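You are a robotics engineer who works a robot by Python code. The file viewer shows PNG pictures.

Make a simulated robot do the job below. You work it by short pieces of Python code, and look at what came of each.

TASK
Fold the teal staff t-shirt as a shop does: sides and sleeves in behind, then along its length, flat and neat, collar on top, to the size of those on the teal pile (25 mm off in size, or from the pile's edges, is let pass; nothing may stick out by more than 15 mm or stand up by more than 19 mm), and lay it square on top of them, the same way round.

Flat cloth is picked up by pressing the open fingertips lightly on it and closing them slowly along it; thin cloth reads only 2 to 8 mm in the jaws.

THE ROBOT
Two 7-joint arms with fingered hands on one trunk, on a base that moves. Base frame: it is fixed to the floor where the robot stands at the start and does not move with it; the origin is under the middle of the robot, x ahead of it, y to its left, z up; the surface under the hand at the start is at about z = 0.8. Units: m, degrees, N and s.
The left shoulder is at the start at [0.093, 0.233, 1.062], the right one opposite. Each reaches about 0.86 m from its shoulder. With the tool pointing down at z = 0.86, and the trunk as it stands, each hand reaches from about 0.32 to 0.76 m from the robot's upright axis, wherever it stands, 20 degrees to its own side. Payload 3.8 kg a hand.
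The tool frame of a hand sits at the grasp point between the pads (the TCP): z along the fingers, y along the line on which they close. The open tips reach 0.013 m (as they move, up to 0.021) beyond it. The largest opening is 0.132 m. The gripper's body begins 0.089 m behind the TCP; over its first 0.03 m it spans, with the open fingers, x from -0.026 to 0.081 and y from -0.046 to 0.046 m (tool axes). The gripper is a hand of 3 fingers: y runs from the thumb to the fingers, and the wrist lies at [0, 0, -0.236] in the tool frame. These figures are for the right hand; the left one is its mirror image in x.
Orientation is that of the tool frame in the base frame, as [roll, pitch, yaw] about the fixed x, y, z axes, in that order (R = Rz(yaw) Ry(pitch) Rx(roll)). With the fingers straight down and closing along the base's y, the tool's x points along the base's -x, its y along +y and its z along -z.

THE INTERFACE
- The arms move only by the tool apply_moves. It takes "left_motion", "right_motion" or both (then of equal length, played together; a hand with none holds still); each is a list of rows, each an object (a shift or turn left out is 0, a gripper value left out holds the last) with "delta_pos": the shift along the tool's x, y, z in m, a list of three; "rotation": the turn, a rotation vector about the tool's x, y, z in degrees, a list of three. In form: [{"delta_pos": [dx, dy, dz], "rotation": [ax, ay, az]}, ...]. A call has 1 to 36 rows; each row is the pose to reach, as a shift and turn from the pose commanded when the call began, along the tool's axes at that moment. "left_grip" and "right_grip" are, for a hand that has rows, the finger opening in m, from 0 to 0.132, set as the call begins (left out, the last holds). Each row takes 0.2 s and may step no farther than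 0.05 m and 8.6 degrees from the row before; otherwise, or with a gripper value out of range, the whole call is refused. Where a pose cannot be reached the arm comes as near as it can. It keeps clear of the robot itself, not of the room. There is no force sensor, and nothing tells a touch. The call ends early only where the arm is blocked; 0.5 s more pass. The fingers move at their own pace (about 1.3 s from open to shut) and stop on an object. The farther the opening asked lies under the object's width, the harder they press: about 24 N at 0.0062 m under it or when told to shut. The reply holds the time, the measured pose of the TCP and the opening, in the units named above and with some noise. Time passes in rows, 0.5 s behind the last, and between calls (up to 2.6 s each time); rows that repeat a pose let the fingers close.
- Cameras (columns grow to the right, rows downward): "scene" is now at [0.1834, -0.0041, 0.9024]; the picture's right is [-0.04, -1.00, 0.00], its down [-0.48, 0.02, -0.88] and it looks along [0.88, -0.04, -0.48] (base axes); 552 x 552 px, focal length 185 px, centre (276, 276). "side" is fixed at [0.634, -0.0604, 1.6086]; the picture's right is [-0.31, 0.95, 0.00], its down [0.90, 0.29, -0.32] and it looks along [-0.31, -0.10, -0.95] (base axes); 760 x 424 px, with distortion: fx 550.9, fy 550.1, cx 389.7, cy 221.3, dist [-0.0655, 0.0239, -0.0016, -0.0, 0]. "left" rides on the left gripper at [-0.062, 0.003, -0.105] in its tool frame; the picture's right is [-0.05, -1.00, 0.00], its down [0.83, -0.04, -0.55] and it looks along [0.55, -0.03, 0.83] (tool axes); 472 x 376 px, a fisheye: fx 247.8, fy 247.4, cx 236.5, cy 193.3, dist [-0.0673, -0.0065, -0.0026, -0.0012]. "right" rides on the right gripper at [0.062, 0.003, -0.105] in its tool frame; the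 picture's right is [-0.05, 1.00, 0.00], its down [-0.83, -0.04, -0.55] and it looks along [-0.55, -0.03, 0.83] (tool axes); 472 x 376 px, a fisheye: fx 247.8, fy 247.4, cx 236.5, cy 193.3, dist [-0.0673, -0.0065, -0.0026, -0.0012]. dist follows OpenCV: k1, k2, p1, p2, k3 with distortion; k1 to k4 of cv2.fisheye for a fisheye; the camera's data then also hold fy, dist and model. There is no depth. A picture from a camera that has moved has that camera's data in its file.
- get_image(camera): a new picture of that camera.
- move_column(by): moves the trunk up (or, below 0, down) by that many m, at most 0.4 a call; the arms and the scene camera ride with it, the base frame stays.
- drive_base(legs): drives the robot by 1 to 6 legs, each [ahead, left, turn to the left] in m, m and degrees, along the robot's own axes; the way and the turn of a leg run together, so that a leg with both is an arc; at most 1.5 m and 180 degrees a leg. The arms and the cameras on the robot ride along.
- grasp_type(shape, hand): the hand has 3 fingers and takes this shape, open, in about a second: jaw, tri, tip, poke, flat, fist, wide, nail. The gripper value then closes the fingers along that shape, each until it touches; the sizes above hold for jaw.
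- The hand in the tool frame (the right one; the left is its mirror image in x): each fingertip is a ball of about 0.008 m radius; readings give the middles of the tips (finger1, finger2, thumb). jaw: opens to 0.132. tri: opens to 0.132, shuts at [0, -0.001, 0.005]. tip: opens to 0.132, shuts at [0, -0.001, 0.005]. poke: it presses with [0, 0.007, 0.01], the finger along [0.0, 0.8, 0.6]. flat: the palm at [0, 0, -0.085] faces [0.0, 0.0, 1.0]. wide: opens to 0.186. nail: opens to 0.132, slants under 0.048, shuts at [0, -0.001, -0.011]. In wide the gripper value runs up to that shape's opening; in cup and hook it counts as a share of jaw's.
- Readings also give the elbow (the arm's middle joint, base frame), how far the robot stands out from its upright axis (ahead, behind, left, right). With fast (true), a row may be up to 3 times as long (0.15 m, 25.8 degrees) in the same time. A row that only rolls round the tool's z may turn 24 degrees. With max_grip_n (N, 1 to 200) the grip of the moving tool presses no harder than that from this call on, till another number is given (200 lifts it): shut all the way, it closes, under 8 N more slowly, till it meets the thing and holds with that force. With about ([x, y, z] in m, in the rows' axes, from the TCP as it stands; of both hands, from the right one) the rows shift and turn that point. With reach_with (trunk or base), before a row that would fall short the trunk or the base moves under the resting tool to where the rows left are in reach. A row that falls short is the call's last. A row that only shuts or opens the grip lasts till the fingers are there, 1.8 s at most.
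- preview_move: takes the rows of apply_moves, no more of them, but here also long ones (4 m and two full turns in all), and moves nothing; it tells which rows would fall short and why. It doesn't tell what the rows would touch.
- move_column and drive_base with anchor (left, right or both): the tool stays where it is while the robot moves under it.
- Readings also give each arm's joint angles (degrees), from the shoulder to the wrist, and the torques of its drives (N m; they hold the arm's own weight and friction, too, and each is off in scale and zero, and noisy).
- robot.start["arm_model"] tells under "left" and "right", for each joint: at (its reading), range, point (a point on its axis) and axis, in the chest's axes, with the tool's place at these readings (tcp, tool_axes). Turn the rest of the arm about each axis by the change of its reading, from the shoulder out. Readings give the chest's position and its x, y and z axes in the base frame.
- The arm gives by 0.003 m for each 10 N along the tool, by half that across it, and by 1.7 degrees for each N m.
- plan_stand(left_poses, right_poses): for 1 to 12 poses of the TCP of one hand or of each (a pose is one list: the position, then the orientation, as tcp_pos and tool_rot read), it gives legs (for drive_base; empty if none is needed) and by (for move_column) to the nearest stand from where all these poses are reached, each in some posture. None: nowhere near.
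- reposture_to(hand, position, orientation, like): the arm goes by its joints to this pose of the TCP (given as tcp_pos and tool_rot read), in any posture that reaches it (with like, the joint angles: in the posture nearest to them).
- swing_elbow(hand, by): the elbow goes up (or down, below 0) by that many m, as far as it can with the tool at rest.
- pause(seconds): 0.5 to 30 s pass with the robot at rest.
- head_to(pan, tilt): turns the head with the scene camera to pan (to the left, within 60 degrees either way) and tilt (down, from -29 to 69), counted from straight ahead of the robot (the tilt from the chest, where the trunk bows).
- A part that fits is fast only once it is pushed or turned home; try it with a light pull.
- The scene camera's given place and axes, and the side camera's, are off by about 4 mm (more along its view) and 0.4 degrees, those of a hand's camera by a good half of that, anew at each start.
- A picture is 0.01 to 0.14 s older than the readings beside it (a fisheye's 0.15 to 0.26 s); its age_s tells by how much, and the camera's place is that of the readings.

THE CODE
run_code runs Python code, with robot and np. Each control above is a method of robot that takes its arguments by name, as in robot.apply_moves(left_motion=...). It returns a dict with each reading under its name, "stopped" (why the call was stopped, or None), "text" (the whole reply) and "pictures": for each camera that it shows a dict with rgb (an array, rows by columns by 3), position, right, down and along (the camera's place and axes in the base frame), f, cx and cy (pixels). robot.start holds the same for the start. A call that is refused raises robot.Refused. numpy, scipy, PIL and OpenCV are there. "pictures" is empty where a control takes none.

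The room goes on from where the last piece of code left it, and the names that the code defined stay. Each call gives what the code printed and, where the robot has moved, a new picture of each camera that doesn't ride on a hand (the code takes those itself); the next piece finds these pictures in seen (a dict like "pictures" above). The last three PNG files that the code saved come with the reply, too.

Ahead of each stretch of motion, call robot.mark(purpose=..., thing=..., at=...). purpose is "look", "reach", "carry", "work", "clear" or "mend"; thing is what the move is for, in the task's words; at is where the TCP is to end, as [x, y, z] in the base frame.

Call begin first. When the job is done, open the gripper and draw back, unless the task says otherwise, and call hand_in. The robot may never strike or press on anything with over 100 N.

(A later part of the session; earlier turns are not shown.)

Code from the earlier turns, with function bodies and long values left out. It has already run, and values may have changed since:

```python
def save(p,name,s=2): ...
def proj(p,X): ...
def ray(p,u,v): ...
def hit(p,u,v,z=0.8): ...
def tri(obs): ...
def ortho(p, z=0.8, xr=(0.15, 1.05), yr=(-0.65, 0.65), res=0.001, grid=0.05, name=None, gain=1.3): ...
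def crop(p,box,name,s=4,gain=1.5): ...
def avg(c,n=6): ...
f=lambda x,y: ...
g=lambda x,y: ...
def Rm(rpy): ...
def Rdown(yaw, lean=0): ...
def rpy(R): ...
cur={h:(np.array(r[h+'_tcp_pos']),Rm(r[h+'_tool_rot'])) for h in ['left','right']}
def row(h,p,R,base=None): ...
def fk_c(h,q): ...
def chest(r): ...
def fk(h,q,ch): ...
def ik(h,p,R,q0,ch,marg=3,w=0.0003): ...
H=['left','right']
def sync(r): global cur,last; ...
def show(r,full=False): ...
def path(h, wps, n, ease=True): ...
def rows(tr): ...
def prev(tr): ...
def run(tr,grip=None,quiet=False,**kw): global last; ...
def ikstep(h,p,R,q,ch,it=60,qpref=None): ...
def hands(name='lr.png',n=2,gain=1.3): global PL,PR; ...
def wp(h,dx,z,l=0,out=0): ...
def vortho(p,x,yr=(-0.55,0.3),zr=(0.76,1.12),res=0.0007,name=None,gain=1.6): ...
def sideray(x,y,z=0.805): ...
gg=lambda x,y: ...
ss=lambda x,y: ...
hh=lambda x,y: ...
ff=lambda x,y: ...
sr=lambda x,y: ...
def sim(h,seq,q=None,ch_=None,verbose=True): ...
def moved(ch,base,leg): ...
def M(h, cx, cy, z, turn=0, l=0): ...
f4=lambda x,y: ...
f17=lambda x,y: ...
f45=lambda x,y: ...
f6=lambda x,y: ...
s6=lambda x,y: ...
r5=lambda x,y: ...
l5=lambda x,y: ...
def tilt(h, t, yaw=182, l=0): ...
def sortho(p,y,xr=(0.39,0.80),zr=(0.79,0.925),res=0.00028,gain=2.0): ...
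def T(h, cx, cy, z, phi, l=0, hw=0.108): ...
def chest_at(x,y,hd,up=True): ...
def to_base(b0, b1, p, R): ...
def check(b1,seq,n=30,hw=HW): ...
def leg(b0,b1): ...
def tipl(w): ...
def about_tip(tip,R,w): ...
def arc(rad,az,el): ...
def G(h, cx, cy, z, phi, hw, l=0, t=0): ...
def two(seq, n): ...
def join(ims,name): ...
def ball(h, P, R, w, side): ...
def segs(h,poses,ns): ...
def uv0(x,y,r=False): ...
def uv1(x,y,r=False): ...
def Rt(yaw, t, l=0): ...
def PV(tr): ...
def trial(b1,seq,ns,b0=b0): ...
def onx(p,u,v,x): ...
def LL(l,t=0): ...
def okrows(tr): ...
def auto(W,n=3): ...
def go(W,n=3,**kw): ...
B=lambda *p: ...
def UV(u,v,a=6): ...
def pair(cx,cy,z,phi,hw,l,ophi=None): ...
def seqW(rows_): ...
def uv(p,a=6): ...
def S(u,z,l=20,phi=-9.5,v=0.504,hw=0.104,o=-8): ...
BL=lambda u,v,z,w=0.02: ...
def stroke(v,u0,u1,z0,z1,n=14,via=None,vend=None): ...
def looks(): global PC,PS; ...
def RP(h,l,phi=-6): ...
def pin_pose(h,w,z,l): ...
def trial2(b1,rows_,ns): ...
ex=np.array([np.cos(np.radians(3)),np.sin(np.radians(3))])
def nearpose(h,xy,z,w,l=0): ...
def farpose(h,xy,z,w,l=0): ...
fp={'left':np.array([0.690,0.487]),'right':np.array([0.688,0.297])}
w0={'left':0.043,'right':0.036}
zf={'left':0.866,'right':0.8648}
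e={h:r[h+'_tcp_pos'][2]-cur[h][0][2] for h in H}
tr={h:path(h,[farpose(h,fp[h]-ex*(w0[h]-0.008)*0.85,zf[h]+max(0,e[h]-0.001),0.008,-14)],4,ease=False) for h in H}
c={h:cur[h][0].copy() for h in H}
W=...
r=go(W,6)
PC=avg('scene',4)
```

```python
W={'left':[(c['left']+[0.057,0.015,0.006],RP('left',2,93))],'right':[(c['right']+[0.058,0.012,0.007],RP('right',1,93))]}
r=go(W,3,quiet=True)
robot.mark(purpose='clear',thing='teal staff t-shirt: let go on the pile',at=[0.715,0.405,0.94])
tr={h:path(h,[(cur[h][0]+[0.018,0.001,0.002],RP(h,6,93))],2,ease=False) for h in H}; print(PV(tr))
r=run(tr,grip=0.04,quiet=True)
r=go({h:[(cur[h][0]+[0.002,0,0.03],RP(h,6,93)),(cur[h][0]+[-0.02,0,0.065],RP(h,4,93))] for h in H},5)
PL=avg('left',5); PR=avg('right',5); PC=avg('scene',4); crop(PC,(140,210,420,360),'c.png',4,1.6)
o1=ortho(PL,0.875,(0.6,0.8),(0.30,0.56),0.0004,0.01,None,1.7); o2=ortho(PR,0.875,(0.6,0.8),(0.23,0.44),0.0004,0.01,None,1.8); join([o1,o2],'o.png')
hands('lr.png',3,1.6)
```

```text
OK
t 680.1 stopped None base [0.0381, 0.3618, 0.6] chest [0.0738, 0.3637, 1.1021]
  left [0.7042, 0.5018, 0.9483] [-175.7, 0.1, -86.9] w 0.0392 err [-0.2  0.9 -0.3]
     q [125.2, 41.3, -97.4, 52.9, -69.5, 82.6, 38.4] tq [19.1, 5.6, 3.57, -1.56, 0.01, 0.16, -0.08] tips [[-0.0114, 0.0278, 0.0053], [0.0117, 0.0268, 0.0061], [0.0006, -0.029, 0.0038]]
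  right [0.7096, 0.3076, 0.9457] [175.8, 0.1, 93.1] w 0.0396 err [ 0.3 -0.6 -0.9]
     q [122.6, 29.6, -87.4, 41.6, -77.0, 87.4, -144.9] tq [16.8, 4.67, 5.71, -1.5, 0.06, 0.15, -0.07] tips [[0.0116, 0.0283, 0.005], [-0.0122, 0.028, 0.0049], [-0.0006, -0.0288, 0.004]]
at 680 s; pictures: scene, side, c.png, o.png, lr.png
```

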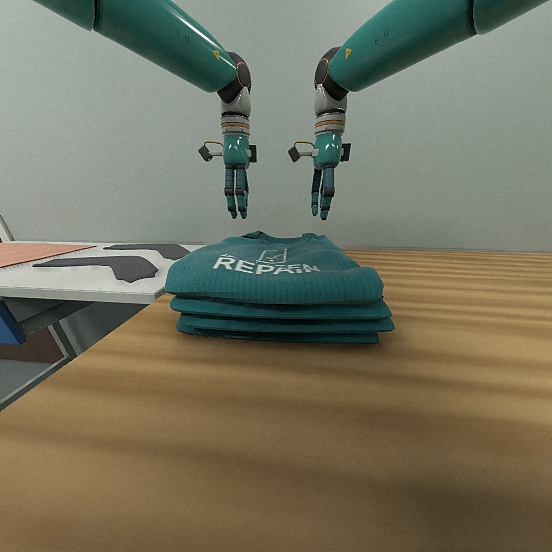

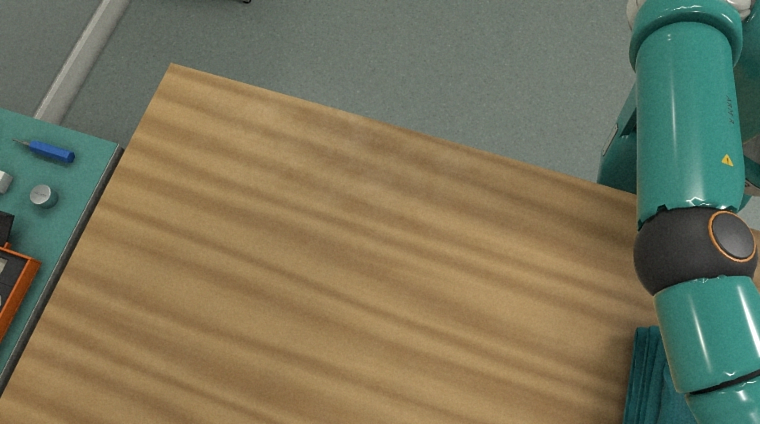

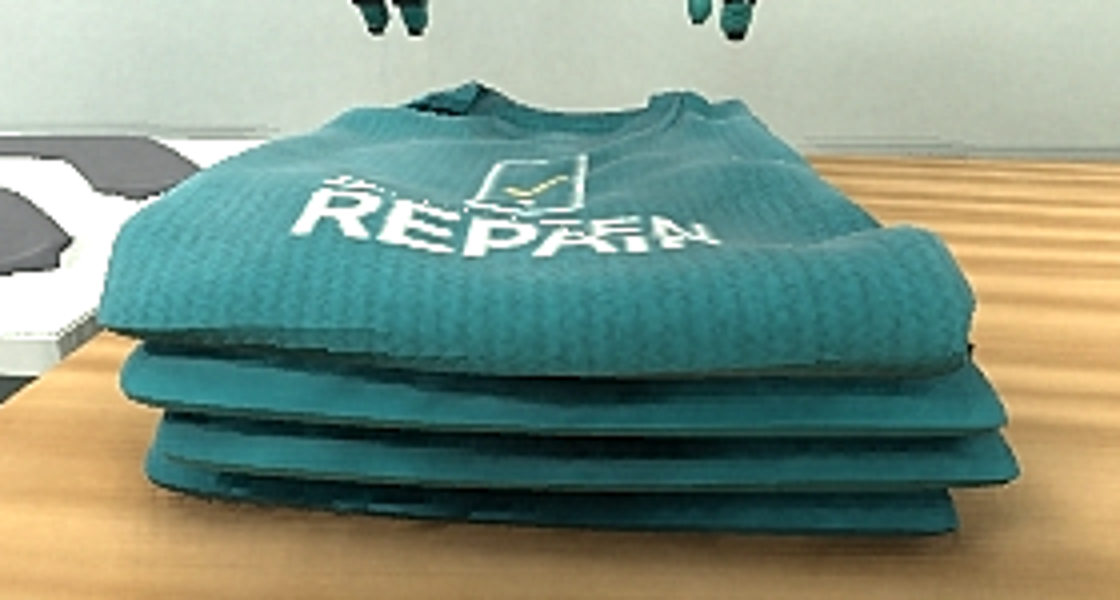

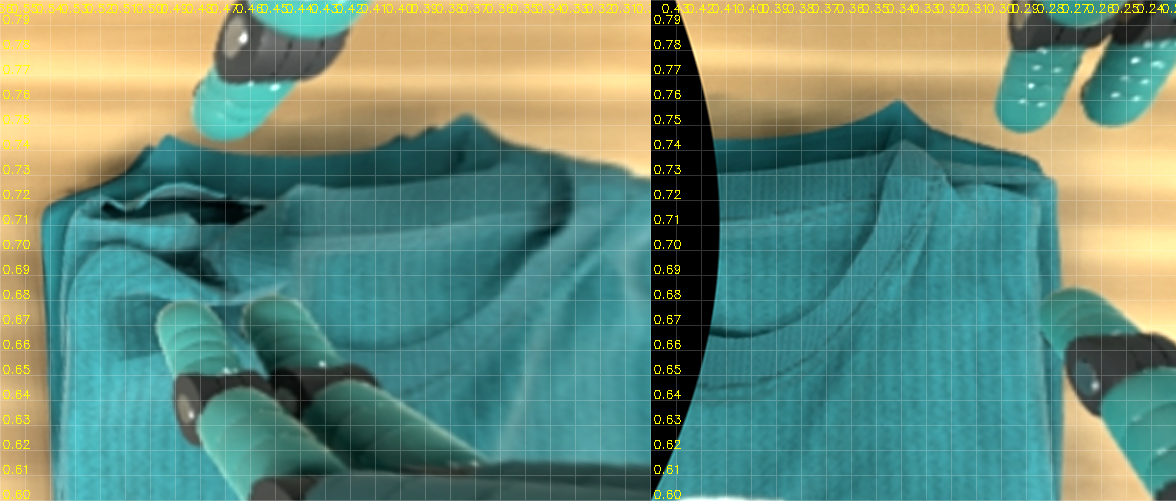

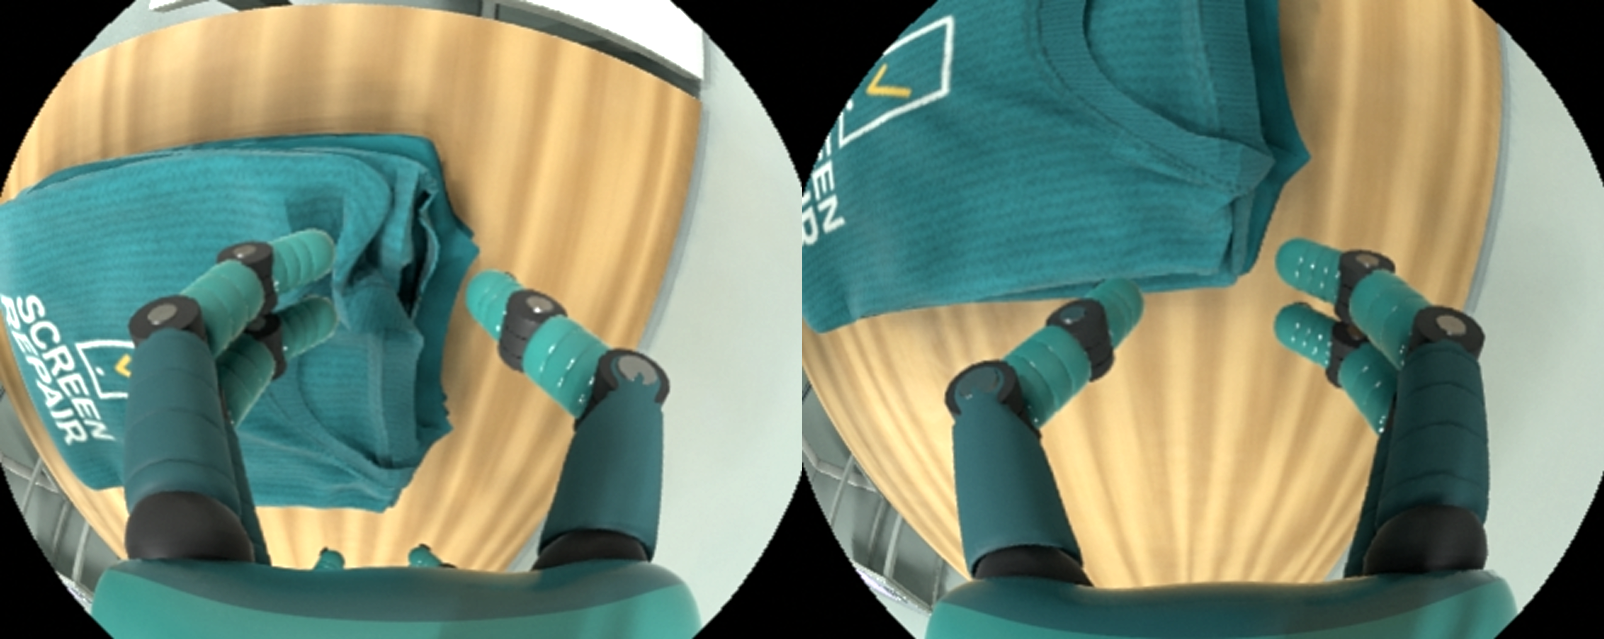

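```python
PL=avg('left',8); crop(PL,(150,75,300,270),'a.png',6,1.7)
ortho(PL,0.885,(0.62,0.76),(0.40,0.55),0.0002,0.01,'o.png',1.8)
print(PL['position'])
```

```text
[0.69  0.563 1.052]
at 680 s; pictures: a.png, o.png
```

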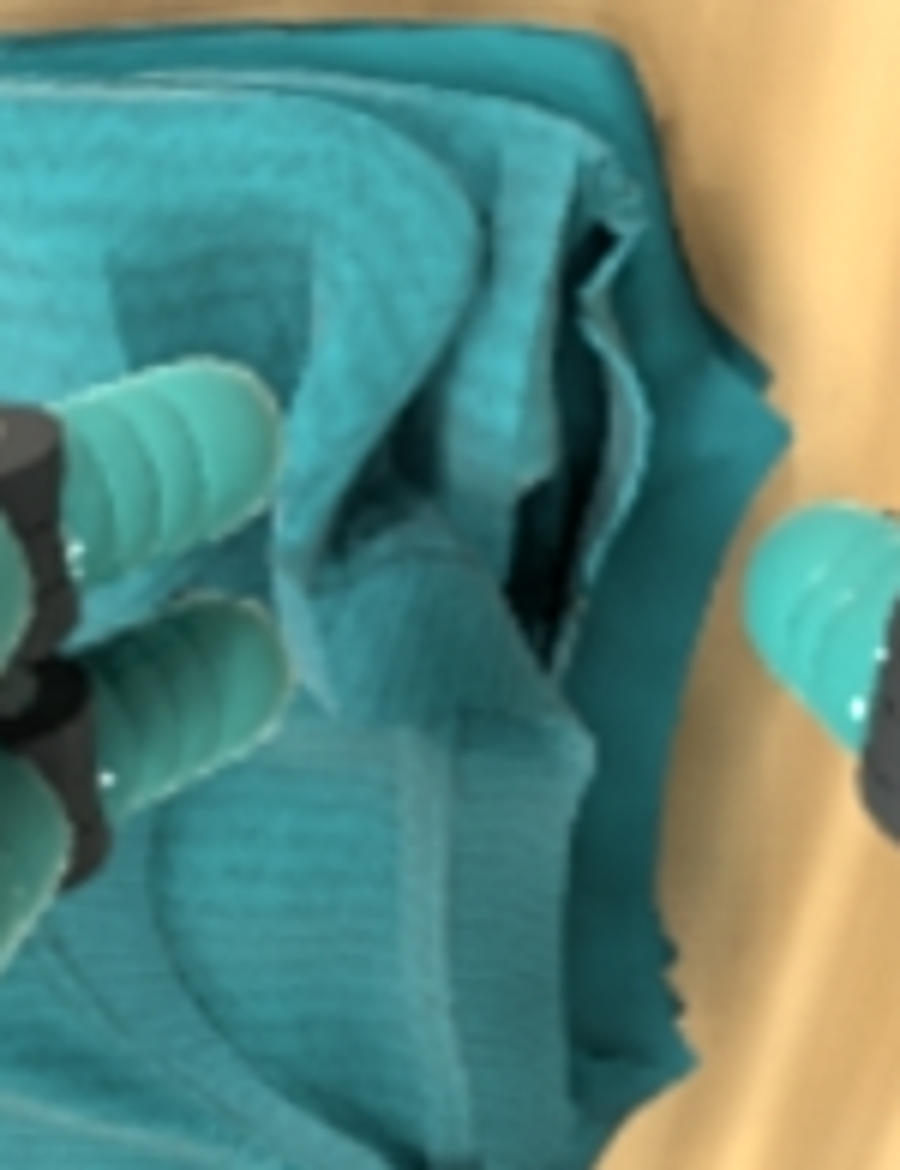

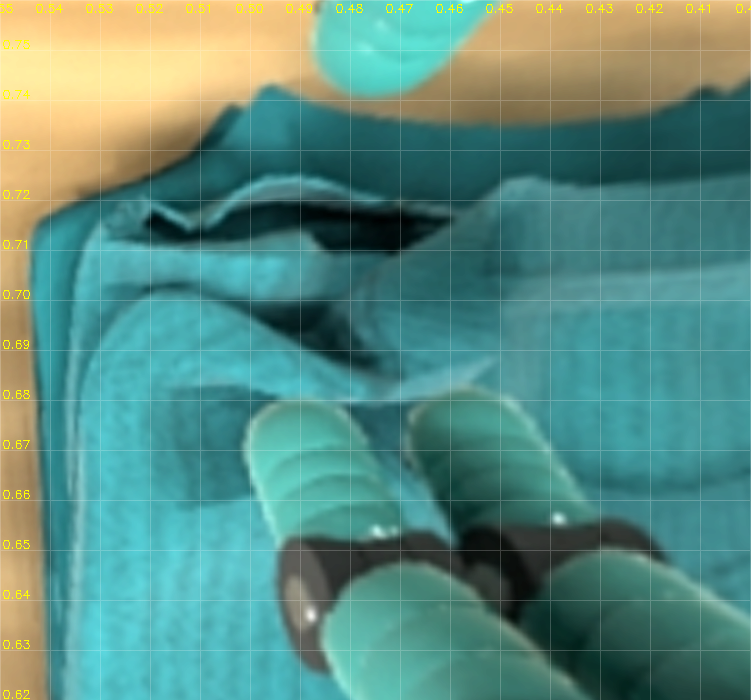

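```python
robot.mark(purpose='work',thing='teal staff t-shirt: smooth the left shoulder flat',at=[0.695,0.49,0.882])
pl=np.array([0.630,0.485])
r=go({'left':[nearpose('left',pl+[0.015,0],0.925,0.008,2),nearpose('left',pl,0.90,0.008,2),nearpose('left',pl,0.8745,0.008,2)]},7,grip={'left':0.008})
e=r['left_tcp_pos'][2]-cur['left'][0][2]; zz=0.8745+max(0,e-0.001)
for w,l in ((0.04,3),(0.075,2),(0.112,1.5)):
    tr={'left':path('left',[nearpose('left',pl,zz,w,l)],2,ease=False)}
    r=run(tr,grip=w,quiet=w<0.1)
r=go({'left':[(cur['left'][0]+[0,0,0.03],cur['left'][1]),(cur['left'][0]+[-0.01,0,0.065],RP('left',3,93))]},4,quiet=True)
PL=avg('left',5); PR=avg('right',5); PC=avg('scene',4); crop(PC,(140,210,420,360),'c.png',4,1.6)
ortho(PL,0.88,(0.6,0.8),(0.30,0.56),0.0003,0.01,'o.png',1.7); hands('lr.png',3,1.6)
```

```text
t 682.1 stopped None base [0.0381, 0.3618, 0.6] chest [0.0735, 0.3636, 1.1022]
  left [0.6424, 0.4852, 0.8823] [-177.9, 0.2, -86.9] w 0.0088 err [ 0.1 -0.4  0.7]
     q [121.9, 47.1, -99.0, 74.8, -72.8, 74.6, 52.6] tq [15.46, 4.87, 4.01, -1.18, -0.08, 0.07, -0.15] tips [[-0.0116, 0.0125, 0.005], [0.012, 0.0128, 0.0056], [0.0003, -0.0127, 0.0044]]
  right [0.7094, 0.3075, 0.9458] [175.8, 0.1, 93.1] w 0.0396 err [ 0.1 -0.7 -0.8]
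     q [122.6, 29.6, -87.3, 41.4, -77.0, 87.4, -145.0] tq [16.31, 4.88, 5.19, -1.24, 0.01, -0.01, -0.09] tips [[0.0116, 0.0283, 0.005], [-0.0122, 0.028, 0.0049], [-0.0006, -0.0288, 0.004]]
t 684.8 stopped None base [0.0381, 0.3618, 0.6] chest [0.0738, 0.3636, 1.1021]
  left [0.6942, 0.4886, 0.8829] [-178.8, 0.0, -87.0] w 0.1116 err [-0.1  0.2  0. ]
     q [119.4, 38.3, -97.1, 52.7, -70.5, 79.5, 39.6] tq [17.7, 4.68, 3.35, -0.95, 0.11, 0.25, -0.05] tips [[-0.0123, 0.0654, 0.0051], [0.0119, 0.0661, 0.0053], [0.0001, -0.0666, 0.0052]]
  right [0.7096, 0.3076, 0.9455] [175.8, 0.1, 93.1] w 0.0396 err [ 0.3 -0.6 -1.1]
     q [122.6, 29.6, -87.3, 41.4, -77.0, 87.4, -145.0] tq [16.55, 5.17, 5.28, -1.21, 0.01, 0.04, -0.06] tips [[0.0116, 0.0283, 0.005], [-0.0122, 0.028, 0.0049], [-0.0006, -0.0288, 0.004]]
at 686 s; pictures: scene, side, c.png, o.png, lr.png
```

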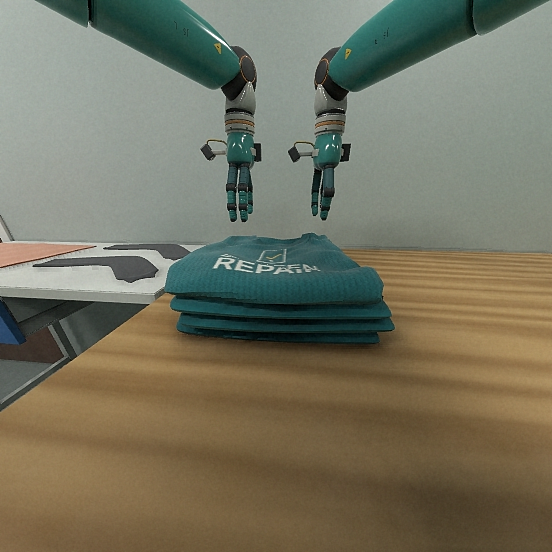

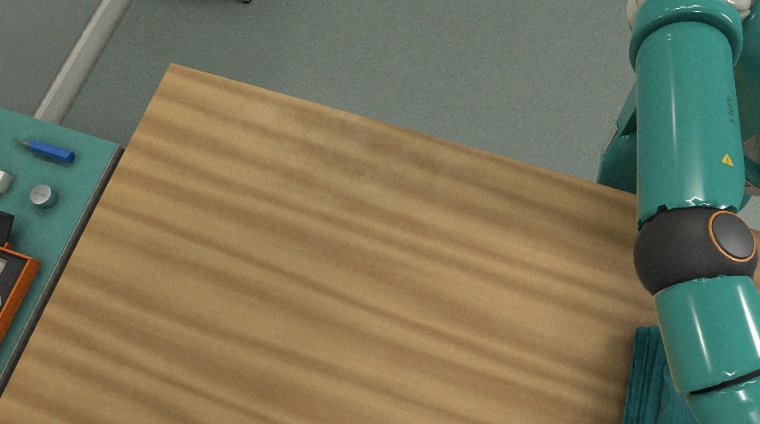

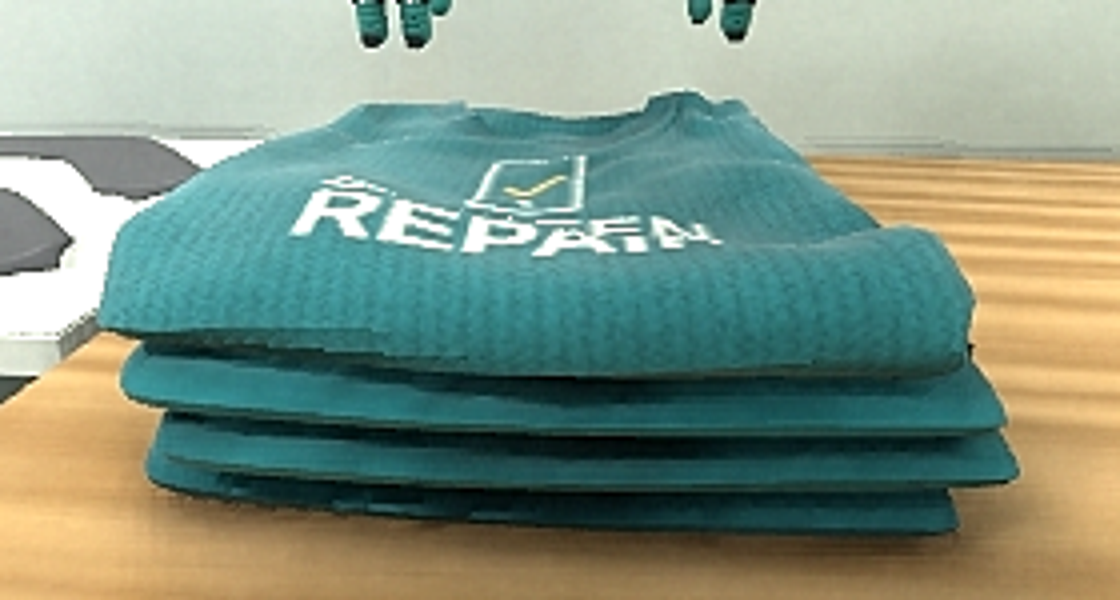

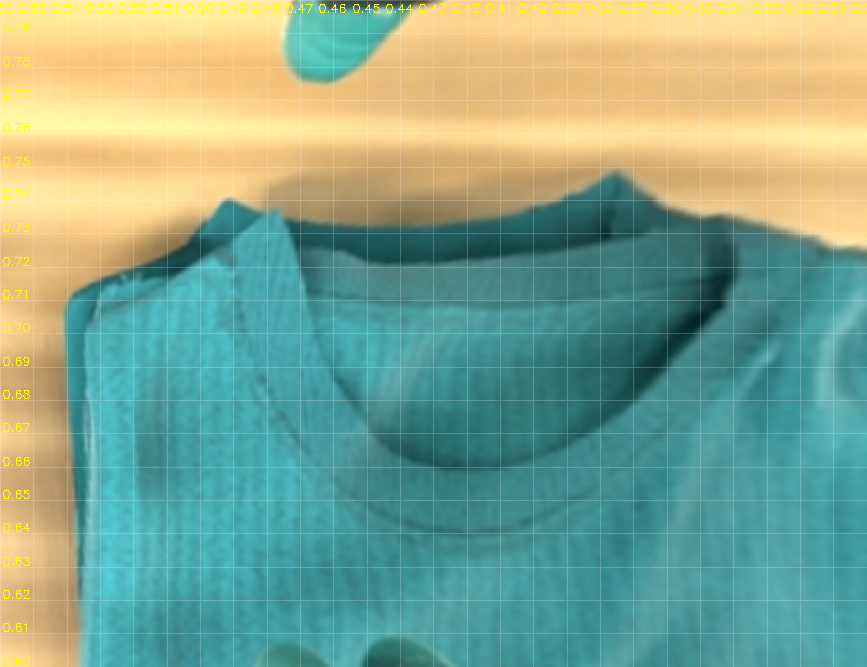

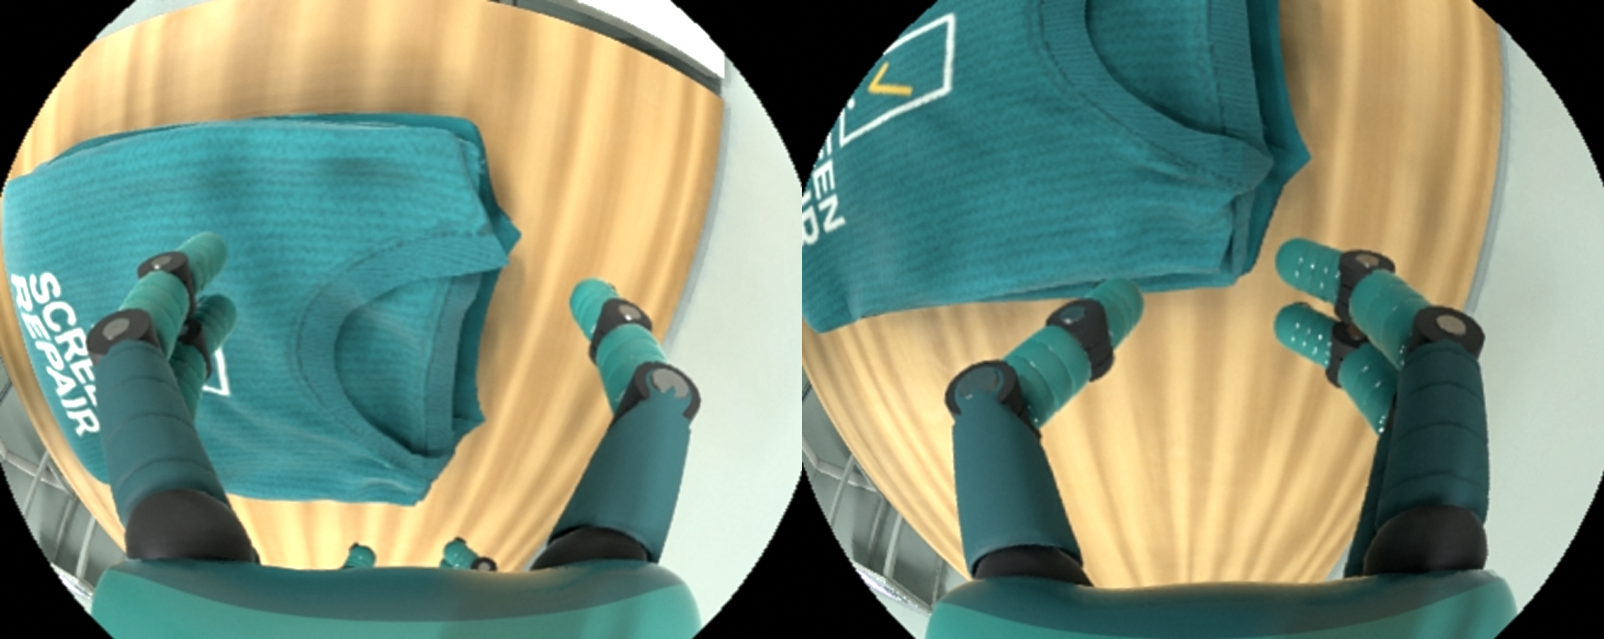

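```python
PC=avg('scene',10); PL=avg('left',8); PR=avg('right',8)
crop(PC,(155,220,400,325),'c.png',6,1.6)
crop(PL,(0,60,330,310),'a.png',3.5,1.6); crop(PR,(0,0,330,210),'b.png',3.5,1.7)
for n,px,x in [('R band',(310,233),0.72),('L shoulder',(232,236),0.70),('mid band',(280,239),0.72),('R bulb top',(368,267),0.445),('R shoulder',(324,235),0.72)]:
    print(n,onx(PC,*px,x))
```

```text
R band [0.72  0.332 0.896]
L shoulder [0.7   0.532 0.888]
mid band [0.72  0.409 0.879]
R bulb top [0.445 0.286 0.9  ]
R shoulder [0.72  0.296 0.891]
at 686 s; pictures: c.png, a.png, b.png
```

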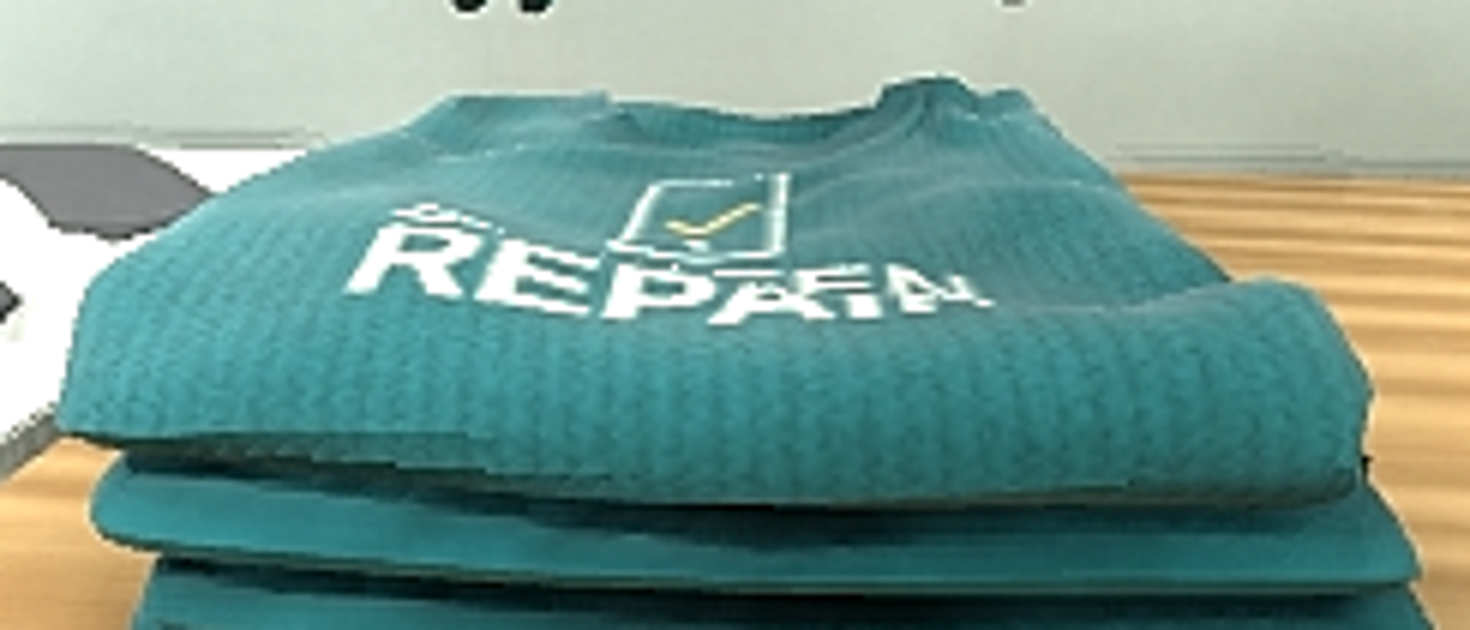

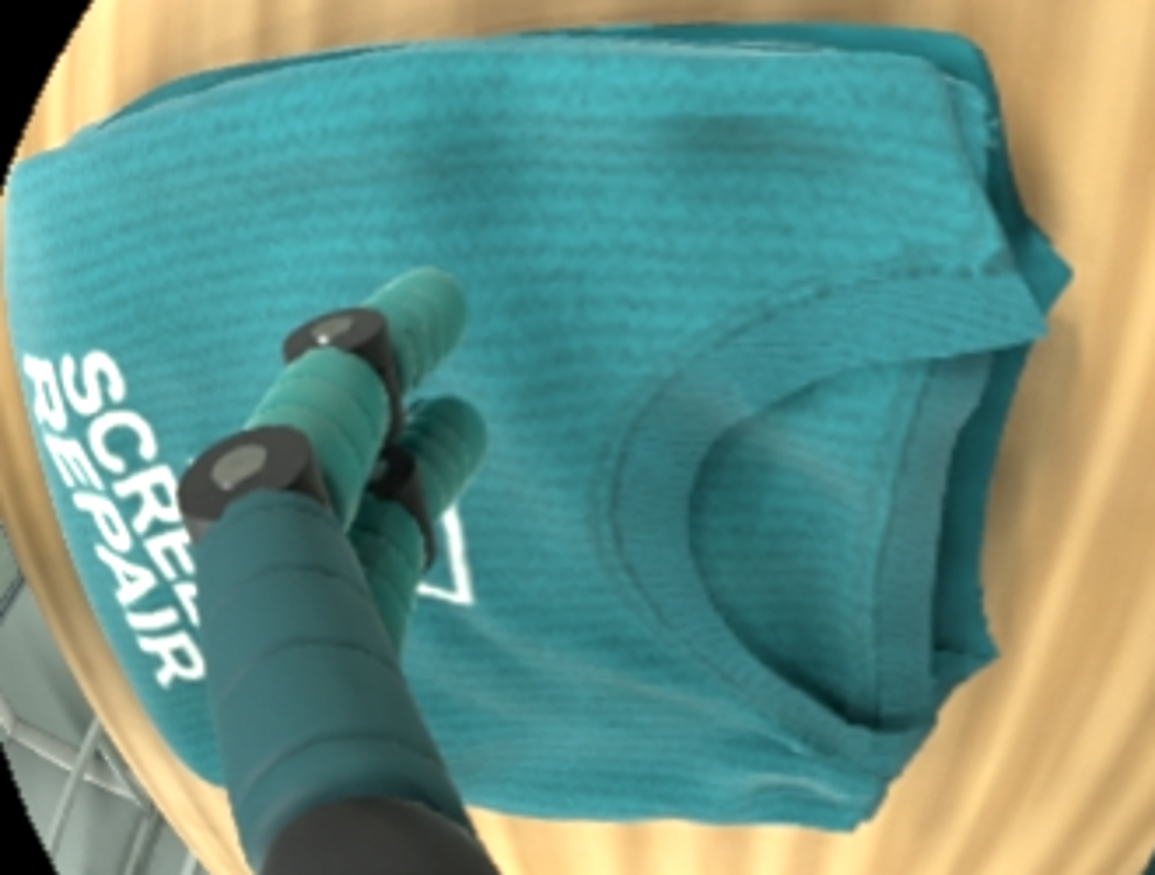

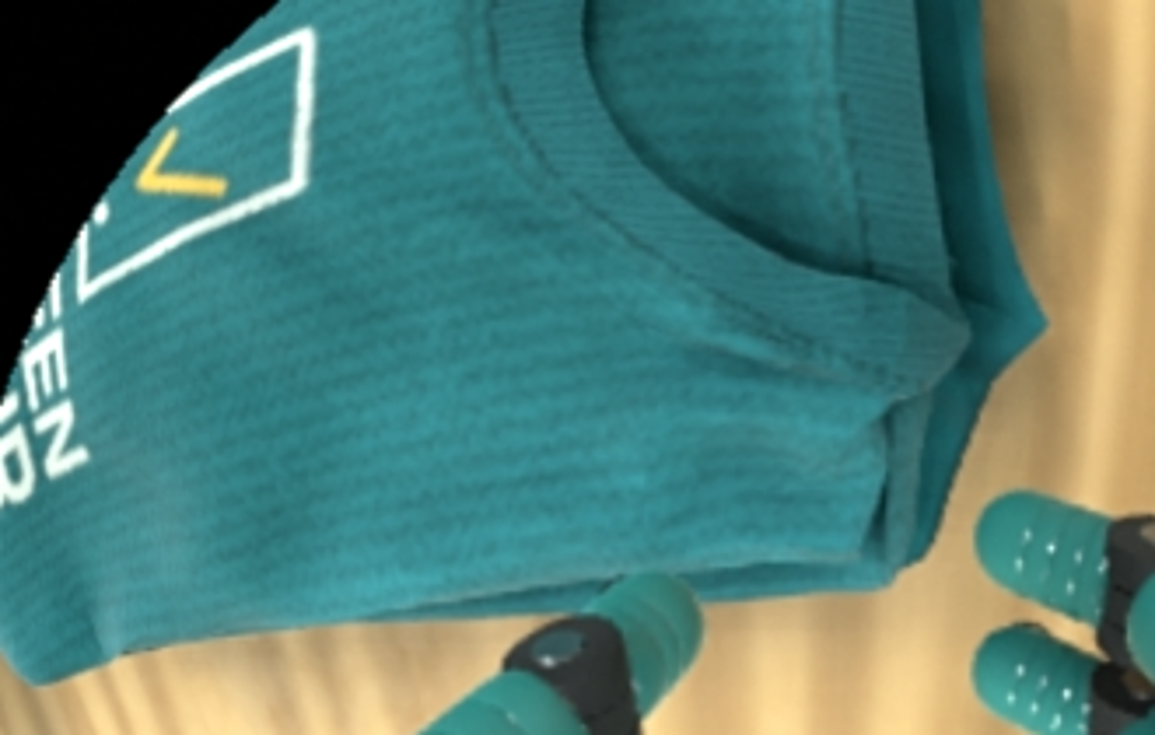

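```python
L=lambda x,y:(PL,x/3.5,60+y/3.5); Rr=lambda x,y:(PR,x/3.5,y/3.5); C=lambda x,y:(PC,155+x/6,220+y/6)
for n,o in [('logo top R',[L(470,603),Rr(305,185),C(790,173)]),('REPAIR last foot',[L(165,690),C(992,303)]),('R first foot',[L(25,352),C(345,292)]),
            ('S top',[L(112,352),C(400,208)]),('pile neck R',[L(997,657),Rr(1047,322)]),('neck R',[L(935,715),Rr(968,335)]),('neck L',[L(1047,330),C(605,93)]),('sh L',[L(935,62),C(450,97)]),
            ('logo bot R',[Rr(83,300),C(785,257)]),('N top',[Rr(88,460),C(962,266)]),('sh R',[L(855,828),Rr(862,555),C(1027,92)])]:
    print(n,tri(o))
```

```text
logo top R (array([0.6  , 0.387, 0.881]), [0.0033, 0.0033, 0.0005])
REPAIR last foot (array([0.456, 0.336, 0.894]), [0.0043, 0.0043])
R first foot (array([0.442, 0.471, 0.893]), [0.0013, 0.0013])
S top (array([0.497, 0.476, 0.896]), [0.0053, 0.0053])
pile neck R (array([0.768, 0.336, 0.844]), [0.0026, 0.0026])
neck R (array([0.741, 0.337, 0.871]), [0.0027, 0.0027])
neck L (array([0.737, 0.478, 0.883]), [0.0011, 0.0011])
sh L (array([0.701, 0.536, 0.888]), [0.0014, 0.0014])
logo bot R (array([0.519, 0.384, 0.878]), [0.0004, 0.0004])
N top (array([0.513, 0.338, 0.879]), [0.0004, 0.0004])
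sh R (array([0.718, 0.292, 0.889]), [0.0023, 0.0021, 0.0019])
at 686 s; pictures: none, as the robot has not moved
```

```python
robot.mark(purpose='work',thing='teal staff t-shirt: smooth the shoulders flat',at=[0.70,0.415,0.88])
pn={'left':np.array([0.640,0.510]),'right':np.array([0.655,0.318])}
r=go({h:[nearpose(h,pn[h]+[0.005,0],0.915,0.008,1),nearpose(h,pn[h],0.895,0.008,0),nearpose(h,pn[h],0.8735,0.008,0)] for h in H},8,grip=0.008)
zz={h:0.8735+max(0,r[h+'_tcp_pos'][2]-cur[h][0][2]-0.001) for h in H}; print(zz)
for w,l in ((0.035,1),(0.065,0),(0.095,-0.5)):
    tr={h:path(h,[nearpose(h,pn[h],zz[h],w,l)],2,ease=False) for h in H}
    r=run(tr,grip=w,quiet=w<0.09)
r=go({h:[(cur[h][0]+[0,0,0.03],cur[h][1]),(cur[h][0]+[-0.02,0,0.07],RP(h,3,93))] for h in H},4,quiet=True)
PC=avg('scene',6); crop(PC,(155,220,400,325),'c.png',6,1.6); hands('lr.png',4,1.6)
```

```text
t 688.2 stopped None base [0.0381, 0.3618, 0.6] chest [0.0726, 0.3636, 1.1036]
  left [0.6521, 0.5108, 0.8805] [-179.9, 0.1, -87.1] w 0.0135 err [-0.4  0.1  0.3]
     q [120.1, 47.7, -98.7, 69.9, -70.9, 76.6, 46.3] tq [16.14, 4.36, 3.67, -1.1, -0.08, 0.11, -0.04] tips [[-0.0124, 0.0061, 0.0036], [0.0127, 0.0072, 0.0031], [0.0, -0.0151, 0.0027]]
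  right [0.6678, 0.3182, 0.8795] [-180.0, 0.0, 92.9] w 0.0079 err [ 0.3 -0.5  1.1]
     q [116.9, 32.4, -88.0, 54.7, -77.4, 83.4, -136.1] tq [13.93, 3.86, 5.45, -0.87, 0.21, 0.29, -0.09] tips [[0.012, 0.0118, 0.0049], [-0.0122, 0.0119, 0.0047], [0.0001, -0.0134, 0.004]]
{'left': 0.8735, 'right': np.float64(0.8735999999999999)}
t 691.2 stopped None base [0.0381, 0.3618, 0.6] chest [0.0729, 0.3636, 1.1036]
  left [0.6955, 0.5132, 0.8793] [179.3, 0.1, -87.1] w 0.1087 err [-0.5  0.3 -0.4]
     q [118.0, 39.2, -97.3, 49.8, -69.2, 81.1, 35.3] tq [18.77, 5.98, 3.15, -1.13, -0.02, 0.14, -0.06] tips [[-0.0121, 0.0653, 0.0044], [0.0118, 0.0674, 0.0029], [0.0006, -0.0588, 0.0039]]
  right [0.7102, 0.3205, 0.8777] [-179.5, -0.1, 93.0] w 0.0948 err [-0.8 -0.4 -0.3]
     q [116.8, 16.9, -87.3, 20.3, -76.7, 88.0, -154.9] tq [15.88, 5.48, 2.3, -0.8, -0.01, 0.14, -0.02] tips [[0.0115, 0.0545, 0.0057], [-0.0117, 0.0554, 0.0059], [0.0005, -0.0609, 0.0026]]
at 693 s; pictures: scene, side, c.png, lr.png
```

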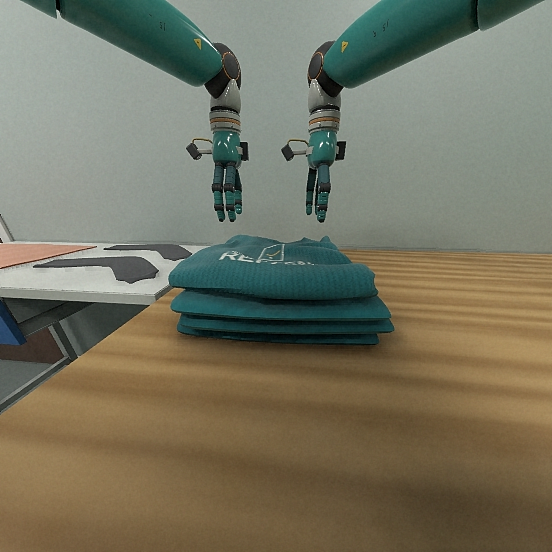

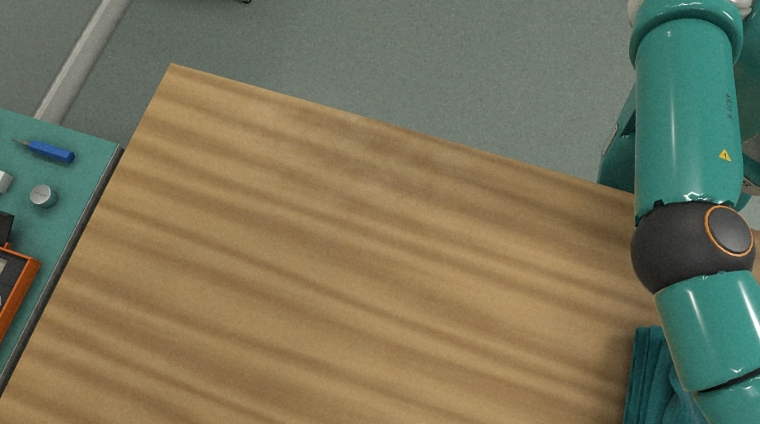

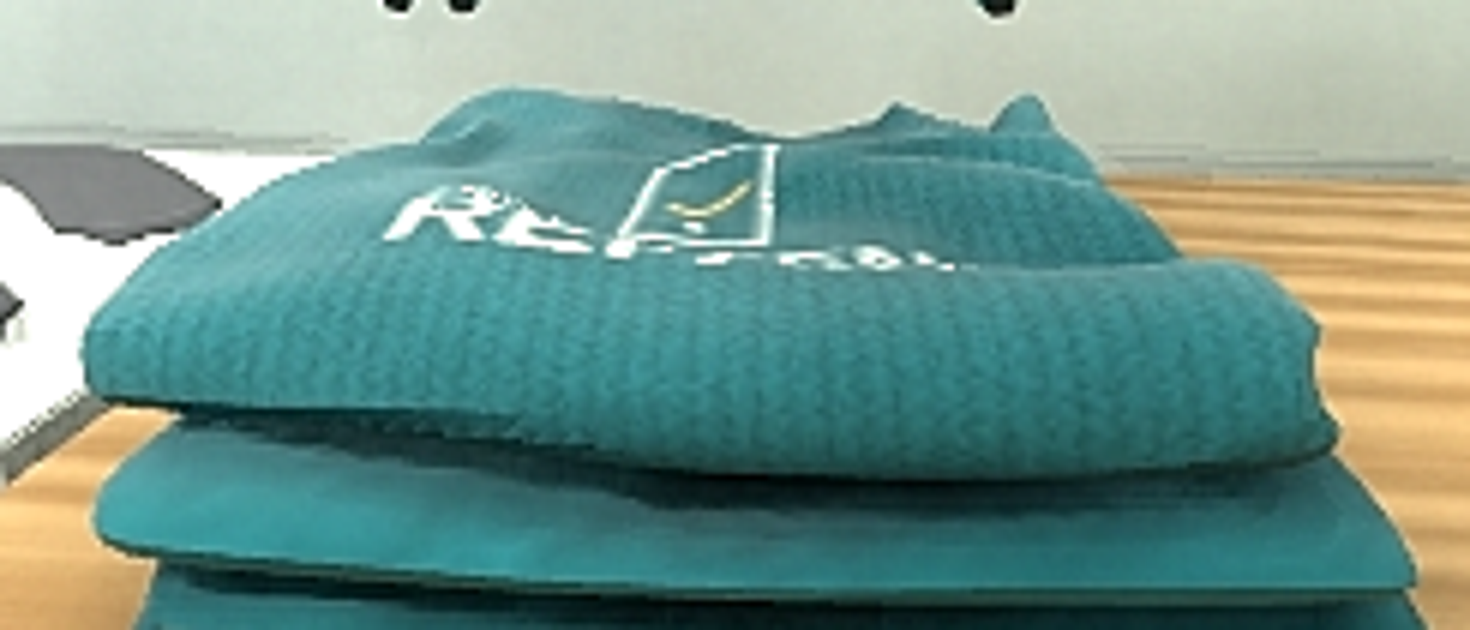

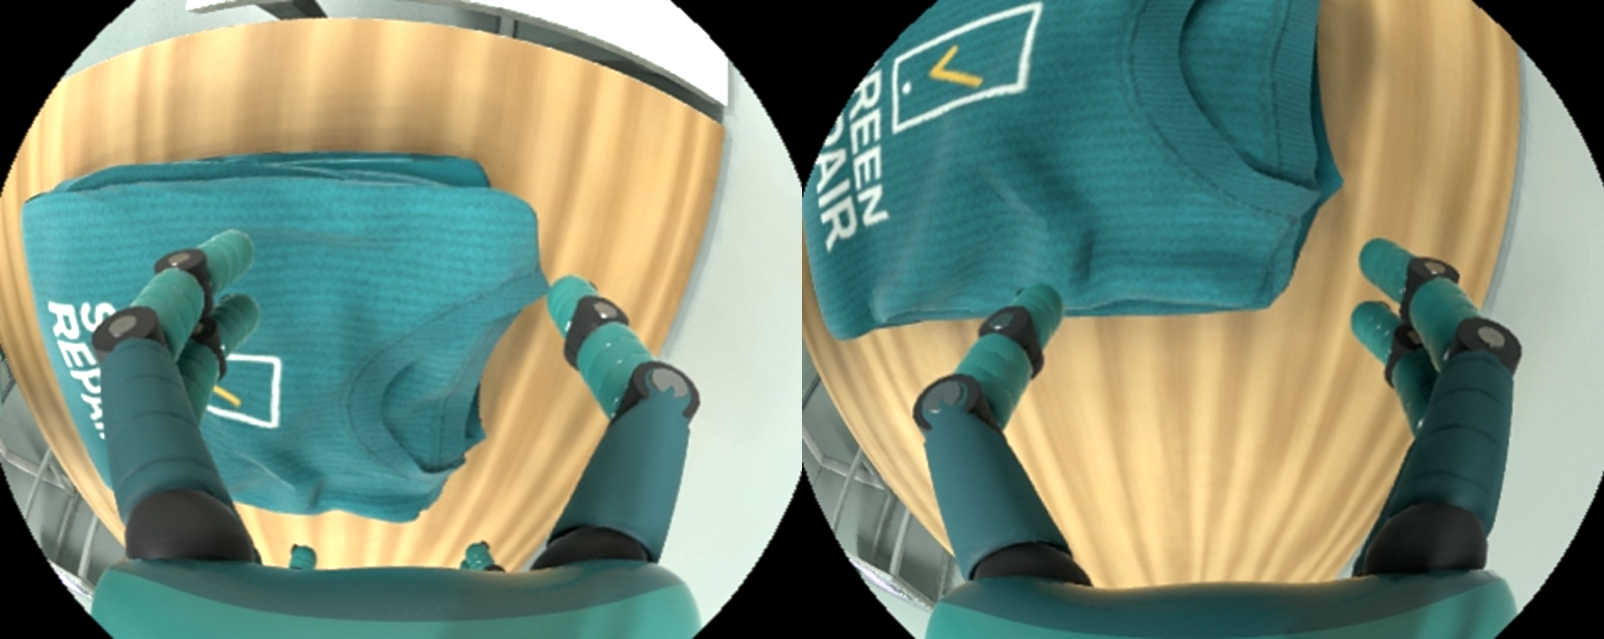

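```python
PL=avg('left',6); PR=avg('right',6)
o1=ortho(PL,0.882,(0.38,0.8),(0.30,0.57),0.0005,0.02,None,1.7); o2=ortho(PR,0.882,(0.38,0.8),(0.23,0.46),0.0005,0.02,None,1.8); join([o1,o2],'o.png')
print(PL['position'],PR['position'])
```

```text
[0.664 0.576 1.053] [0.685 0.383 1.05 ]
at 693 s; pictures: o.png
```

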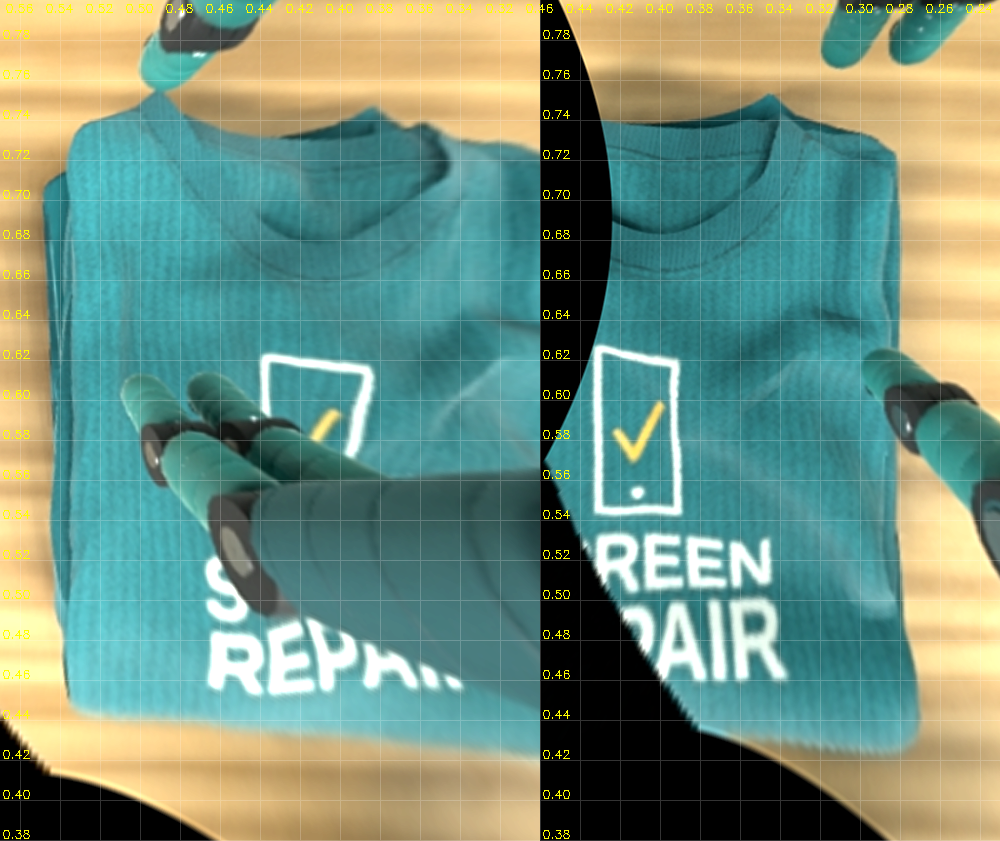

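```python
robot.mark(purpose='mend',thing='teal staff t-shirt: slide the upper half back square',at=[0.505,0.397,0.88])
pn={'left':np.array([0.505,0.492]),'right':np.array([0.512,0.305])}
r=go({h:[nearpose(h,pn[h]+[0.03,0.001],0.935,0.035,2),nearpose(h,pn[h],0.905,0.035,0),nearpose(h,pn[h],0.8735,0.035,0)] for h in H},10,grip=0.035)
PS=avg('side',6); crop(PS,(600,290,760,424),'a.png',6,2.0); hands('lr.png',3,1.5)
```

```text
t 695.0 stopped None base [0.038, 0.3618, 0.6] chest [0.0729, 0.3633, 1.1021]
  left [0.5304, 0.4929, 0.8826] [180.0, 0.2, -86.9] w 0.0354 err [-0.6 -0.5  2.4]
     q [125.8, 58.9, -101.3, 104.5, -75.1, 70.7, 69.6] tq [11.68, 2.68, 3.36, -0.75, 0.13, -0.02, -0.11] tips [[-0.0115, 0.0239, 0.0043], [0.0117, 0.025, 0.0054], [0.0002, -0.0256, 0.0035]]
  right [0.5375, 0.3065, 0.8799] [179.9, 0.2, 92.9] w 0.0341 err [-0.5  0.1  1.5]
     q [118.6, 49.0, -89.0, 97.9, -80.0, 78.3, -109.5] tq [11.3, 2.76, 6.43, -0.4, 0.08, -0.15, 0.01] tips [[0.0114, 0.0254, 0.0054], [-0.0119, 0.0249, 0.0054], [0.0005, -0.0268, 0.0042]]
at 695 s; pictures: scene, side, a.png, lr.png
```

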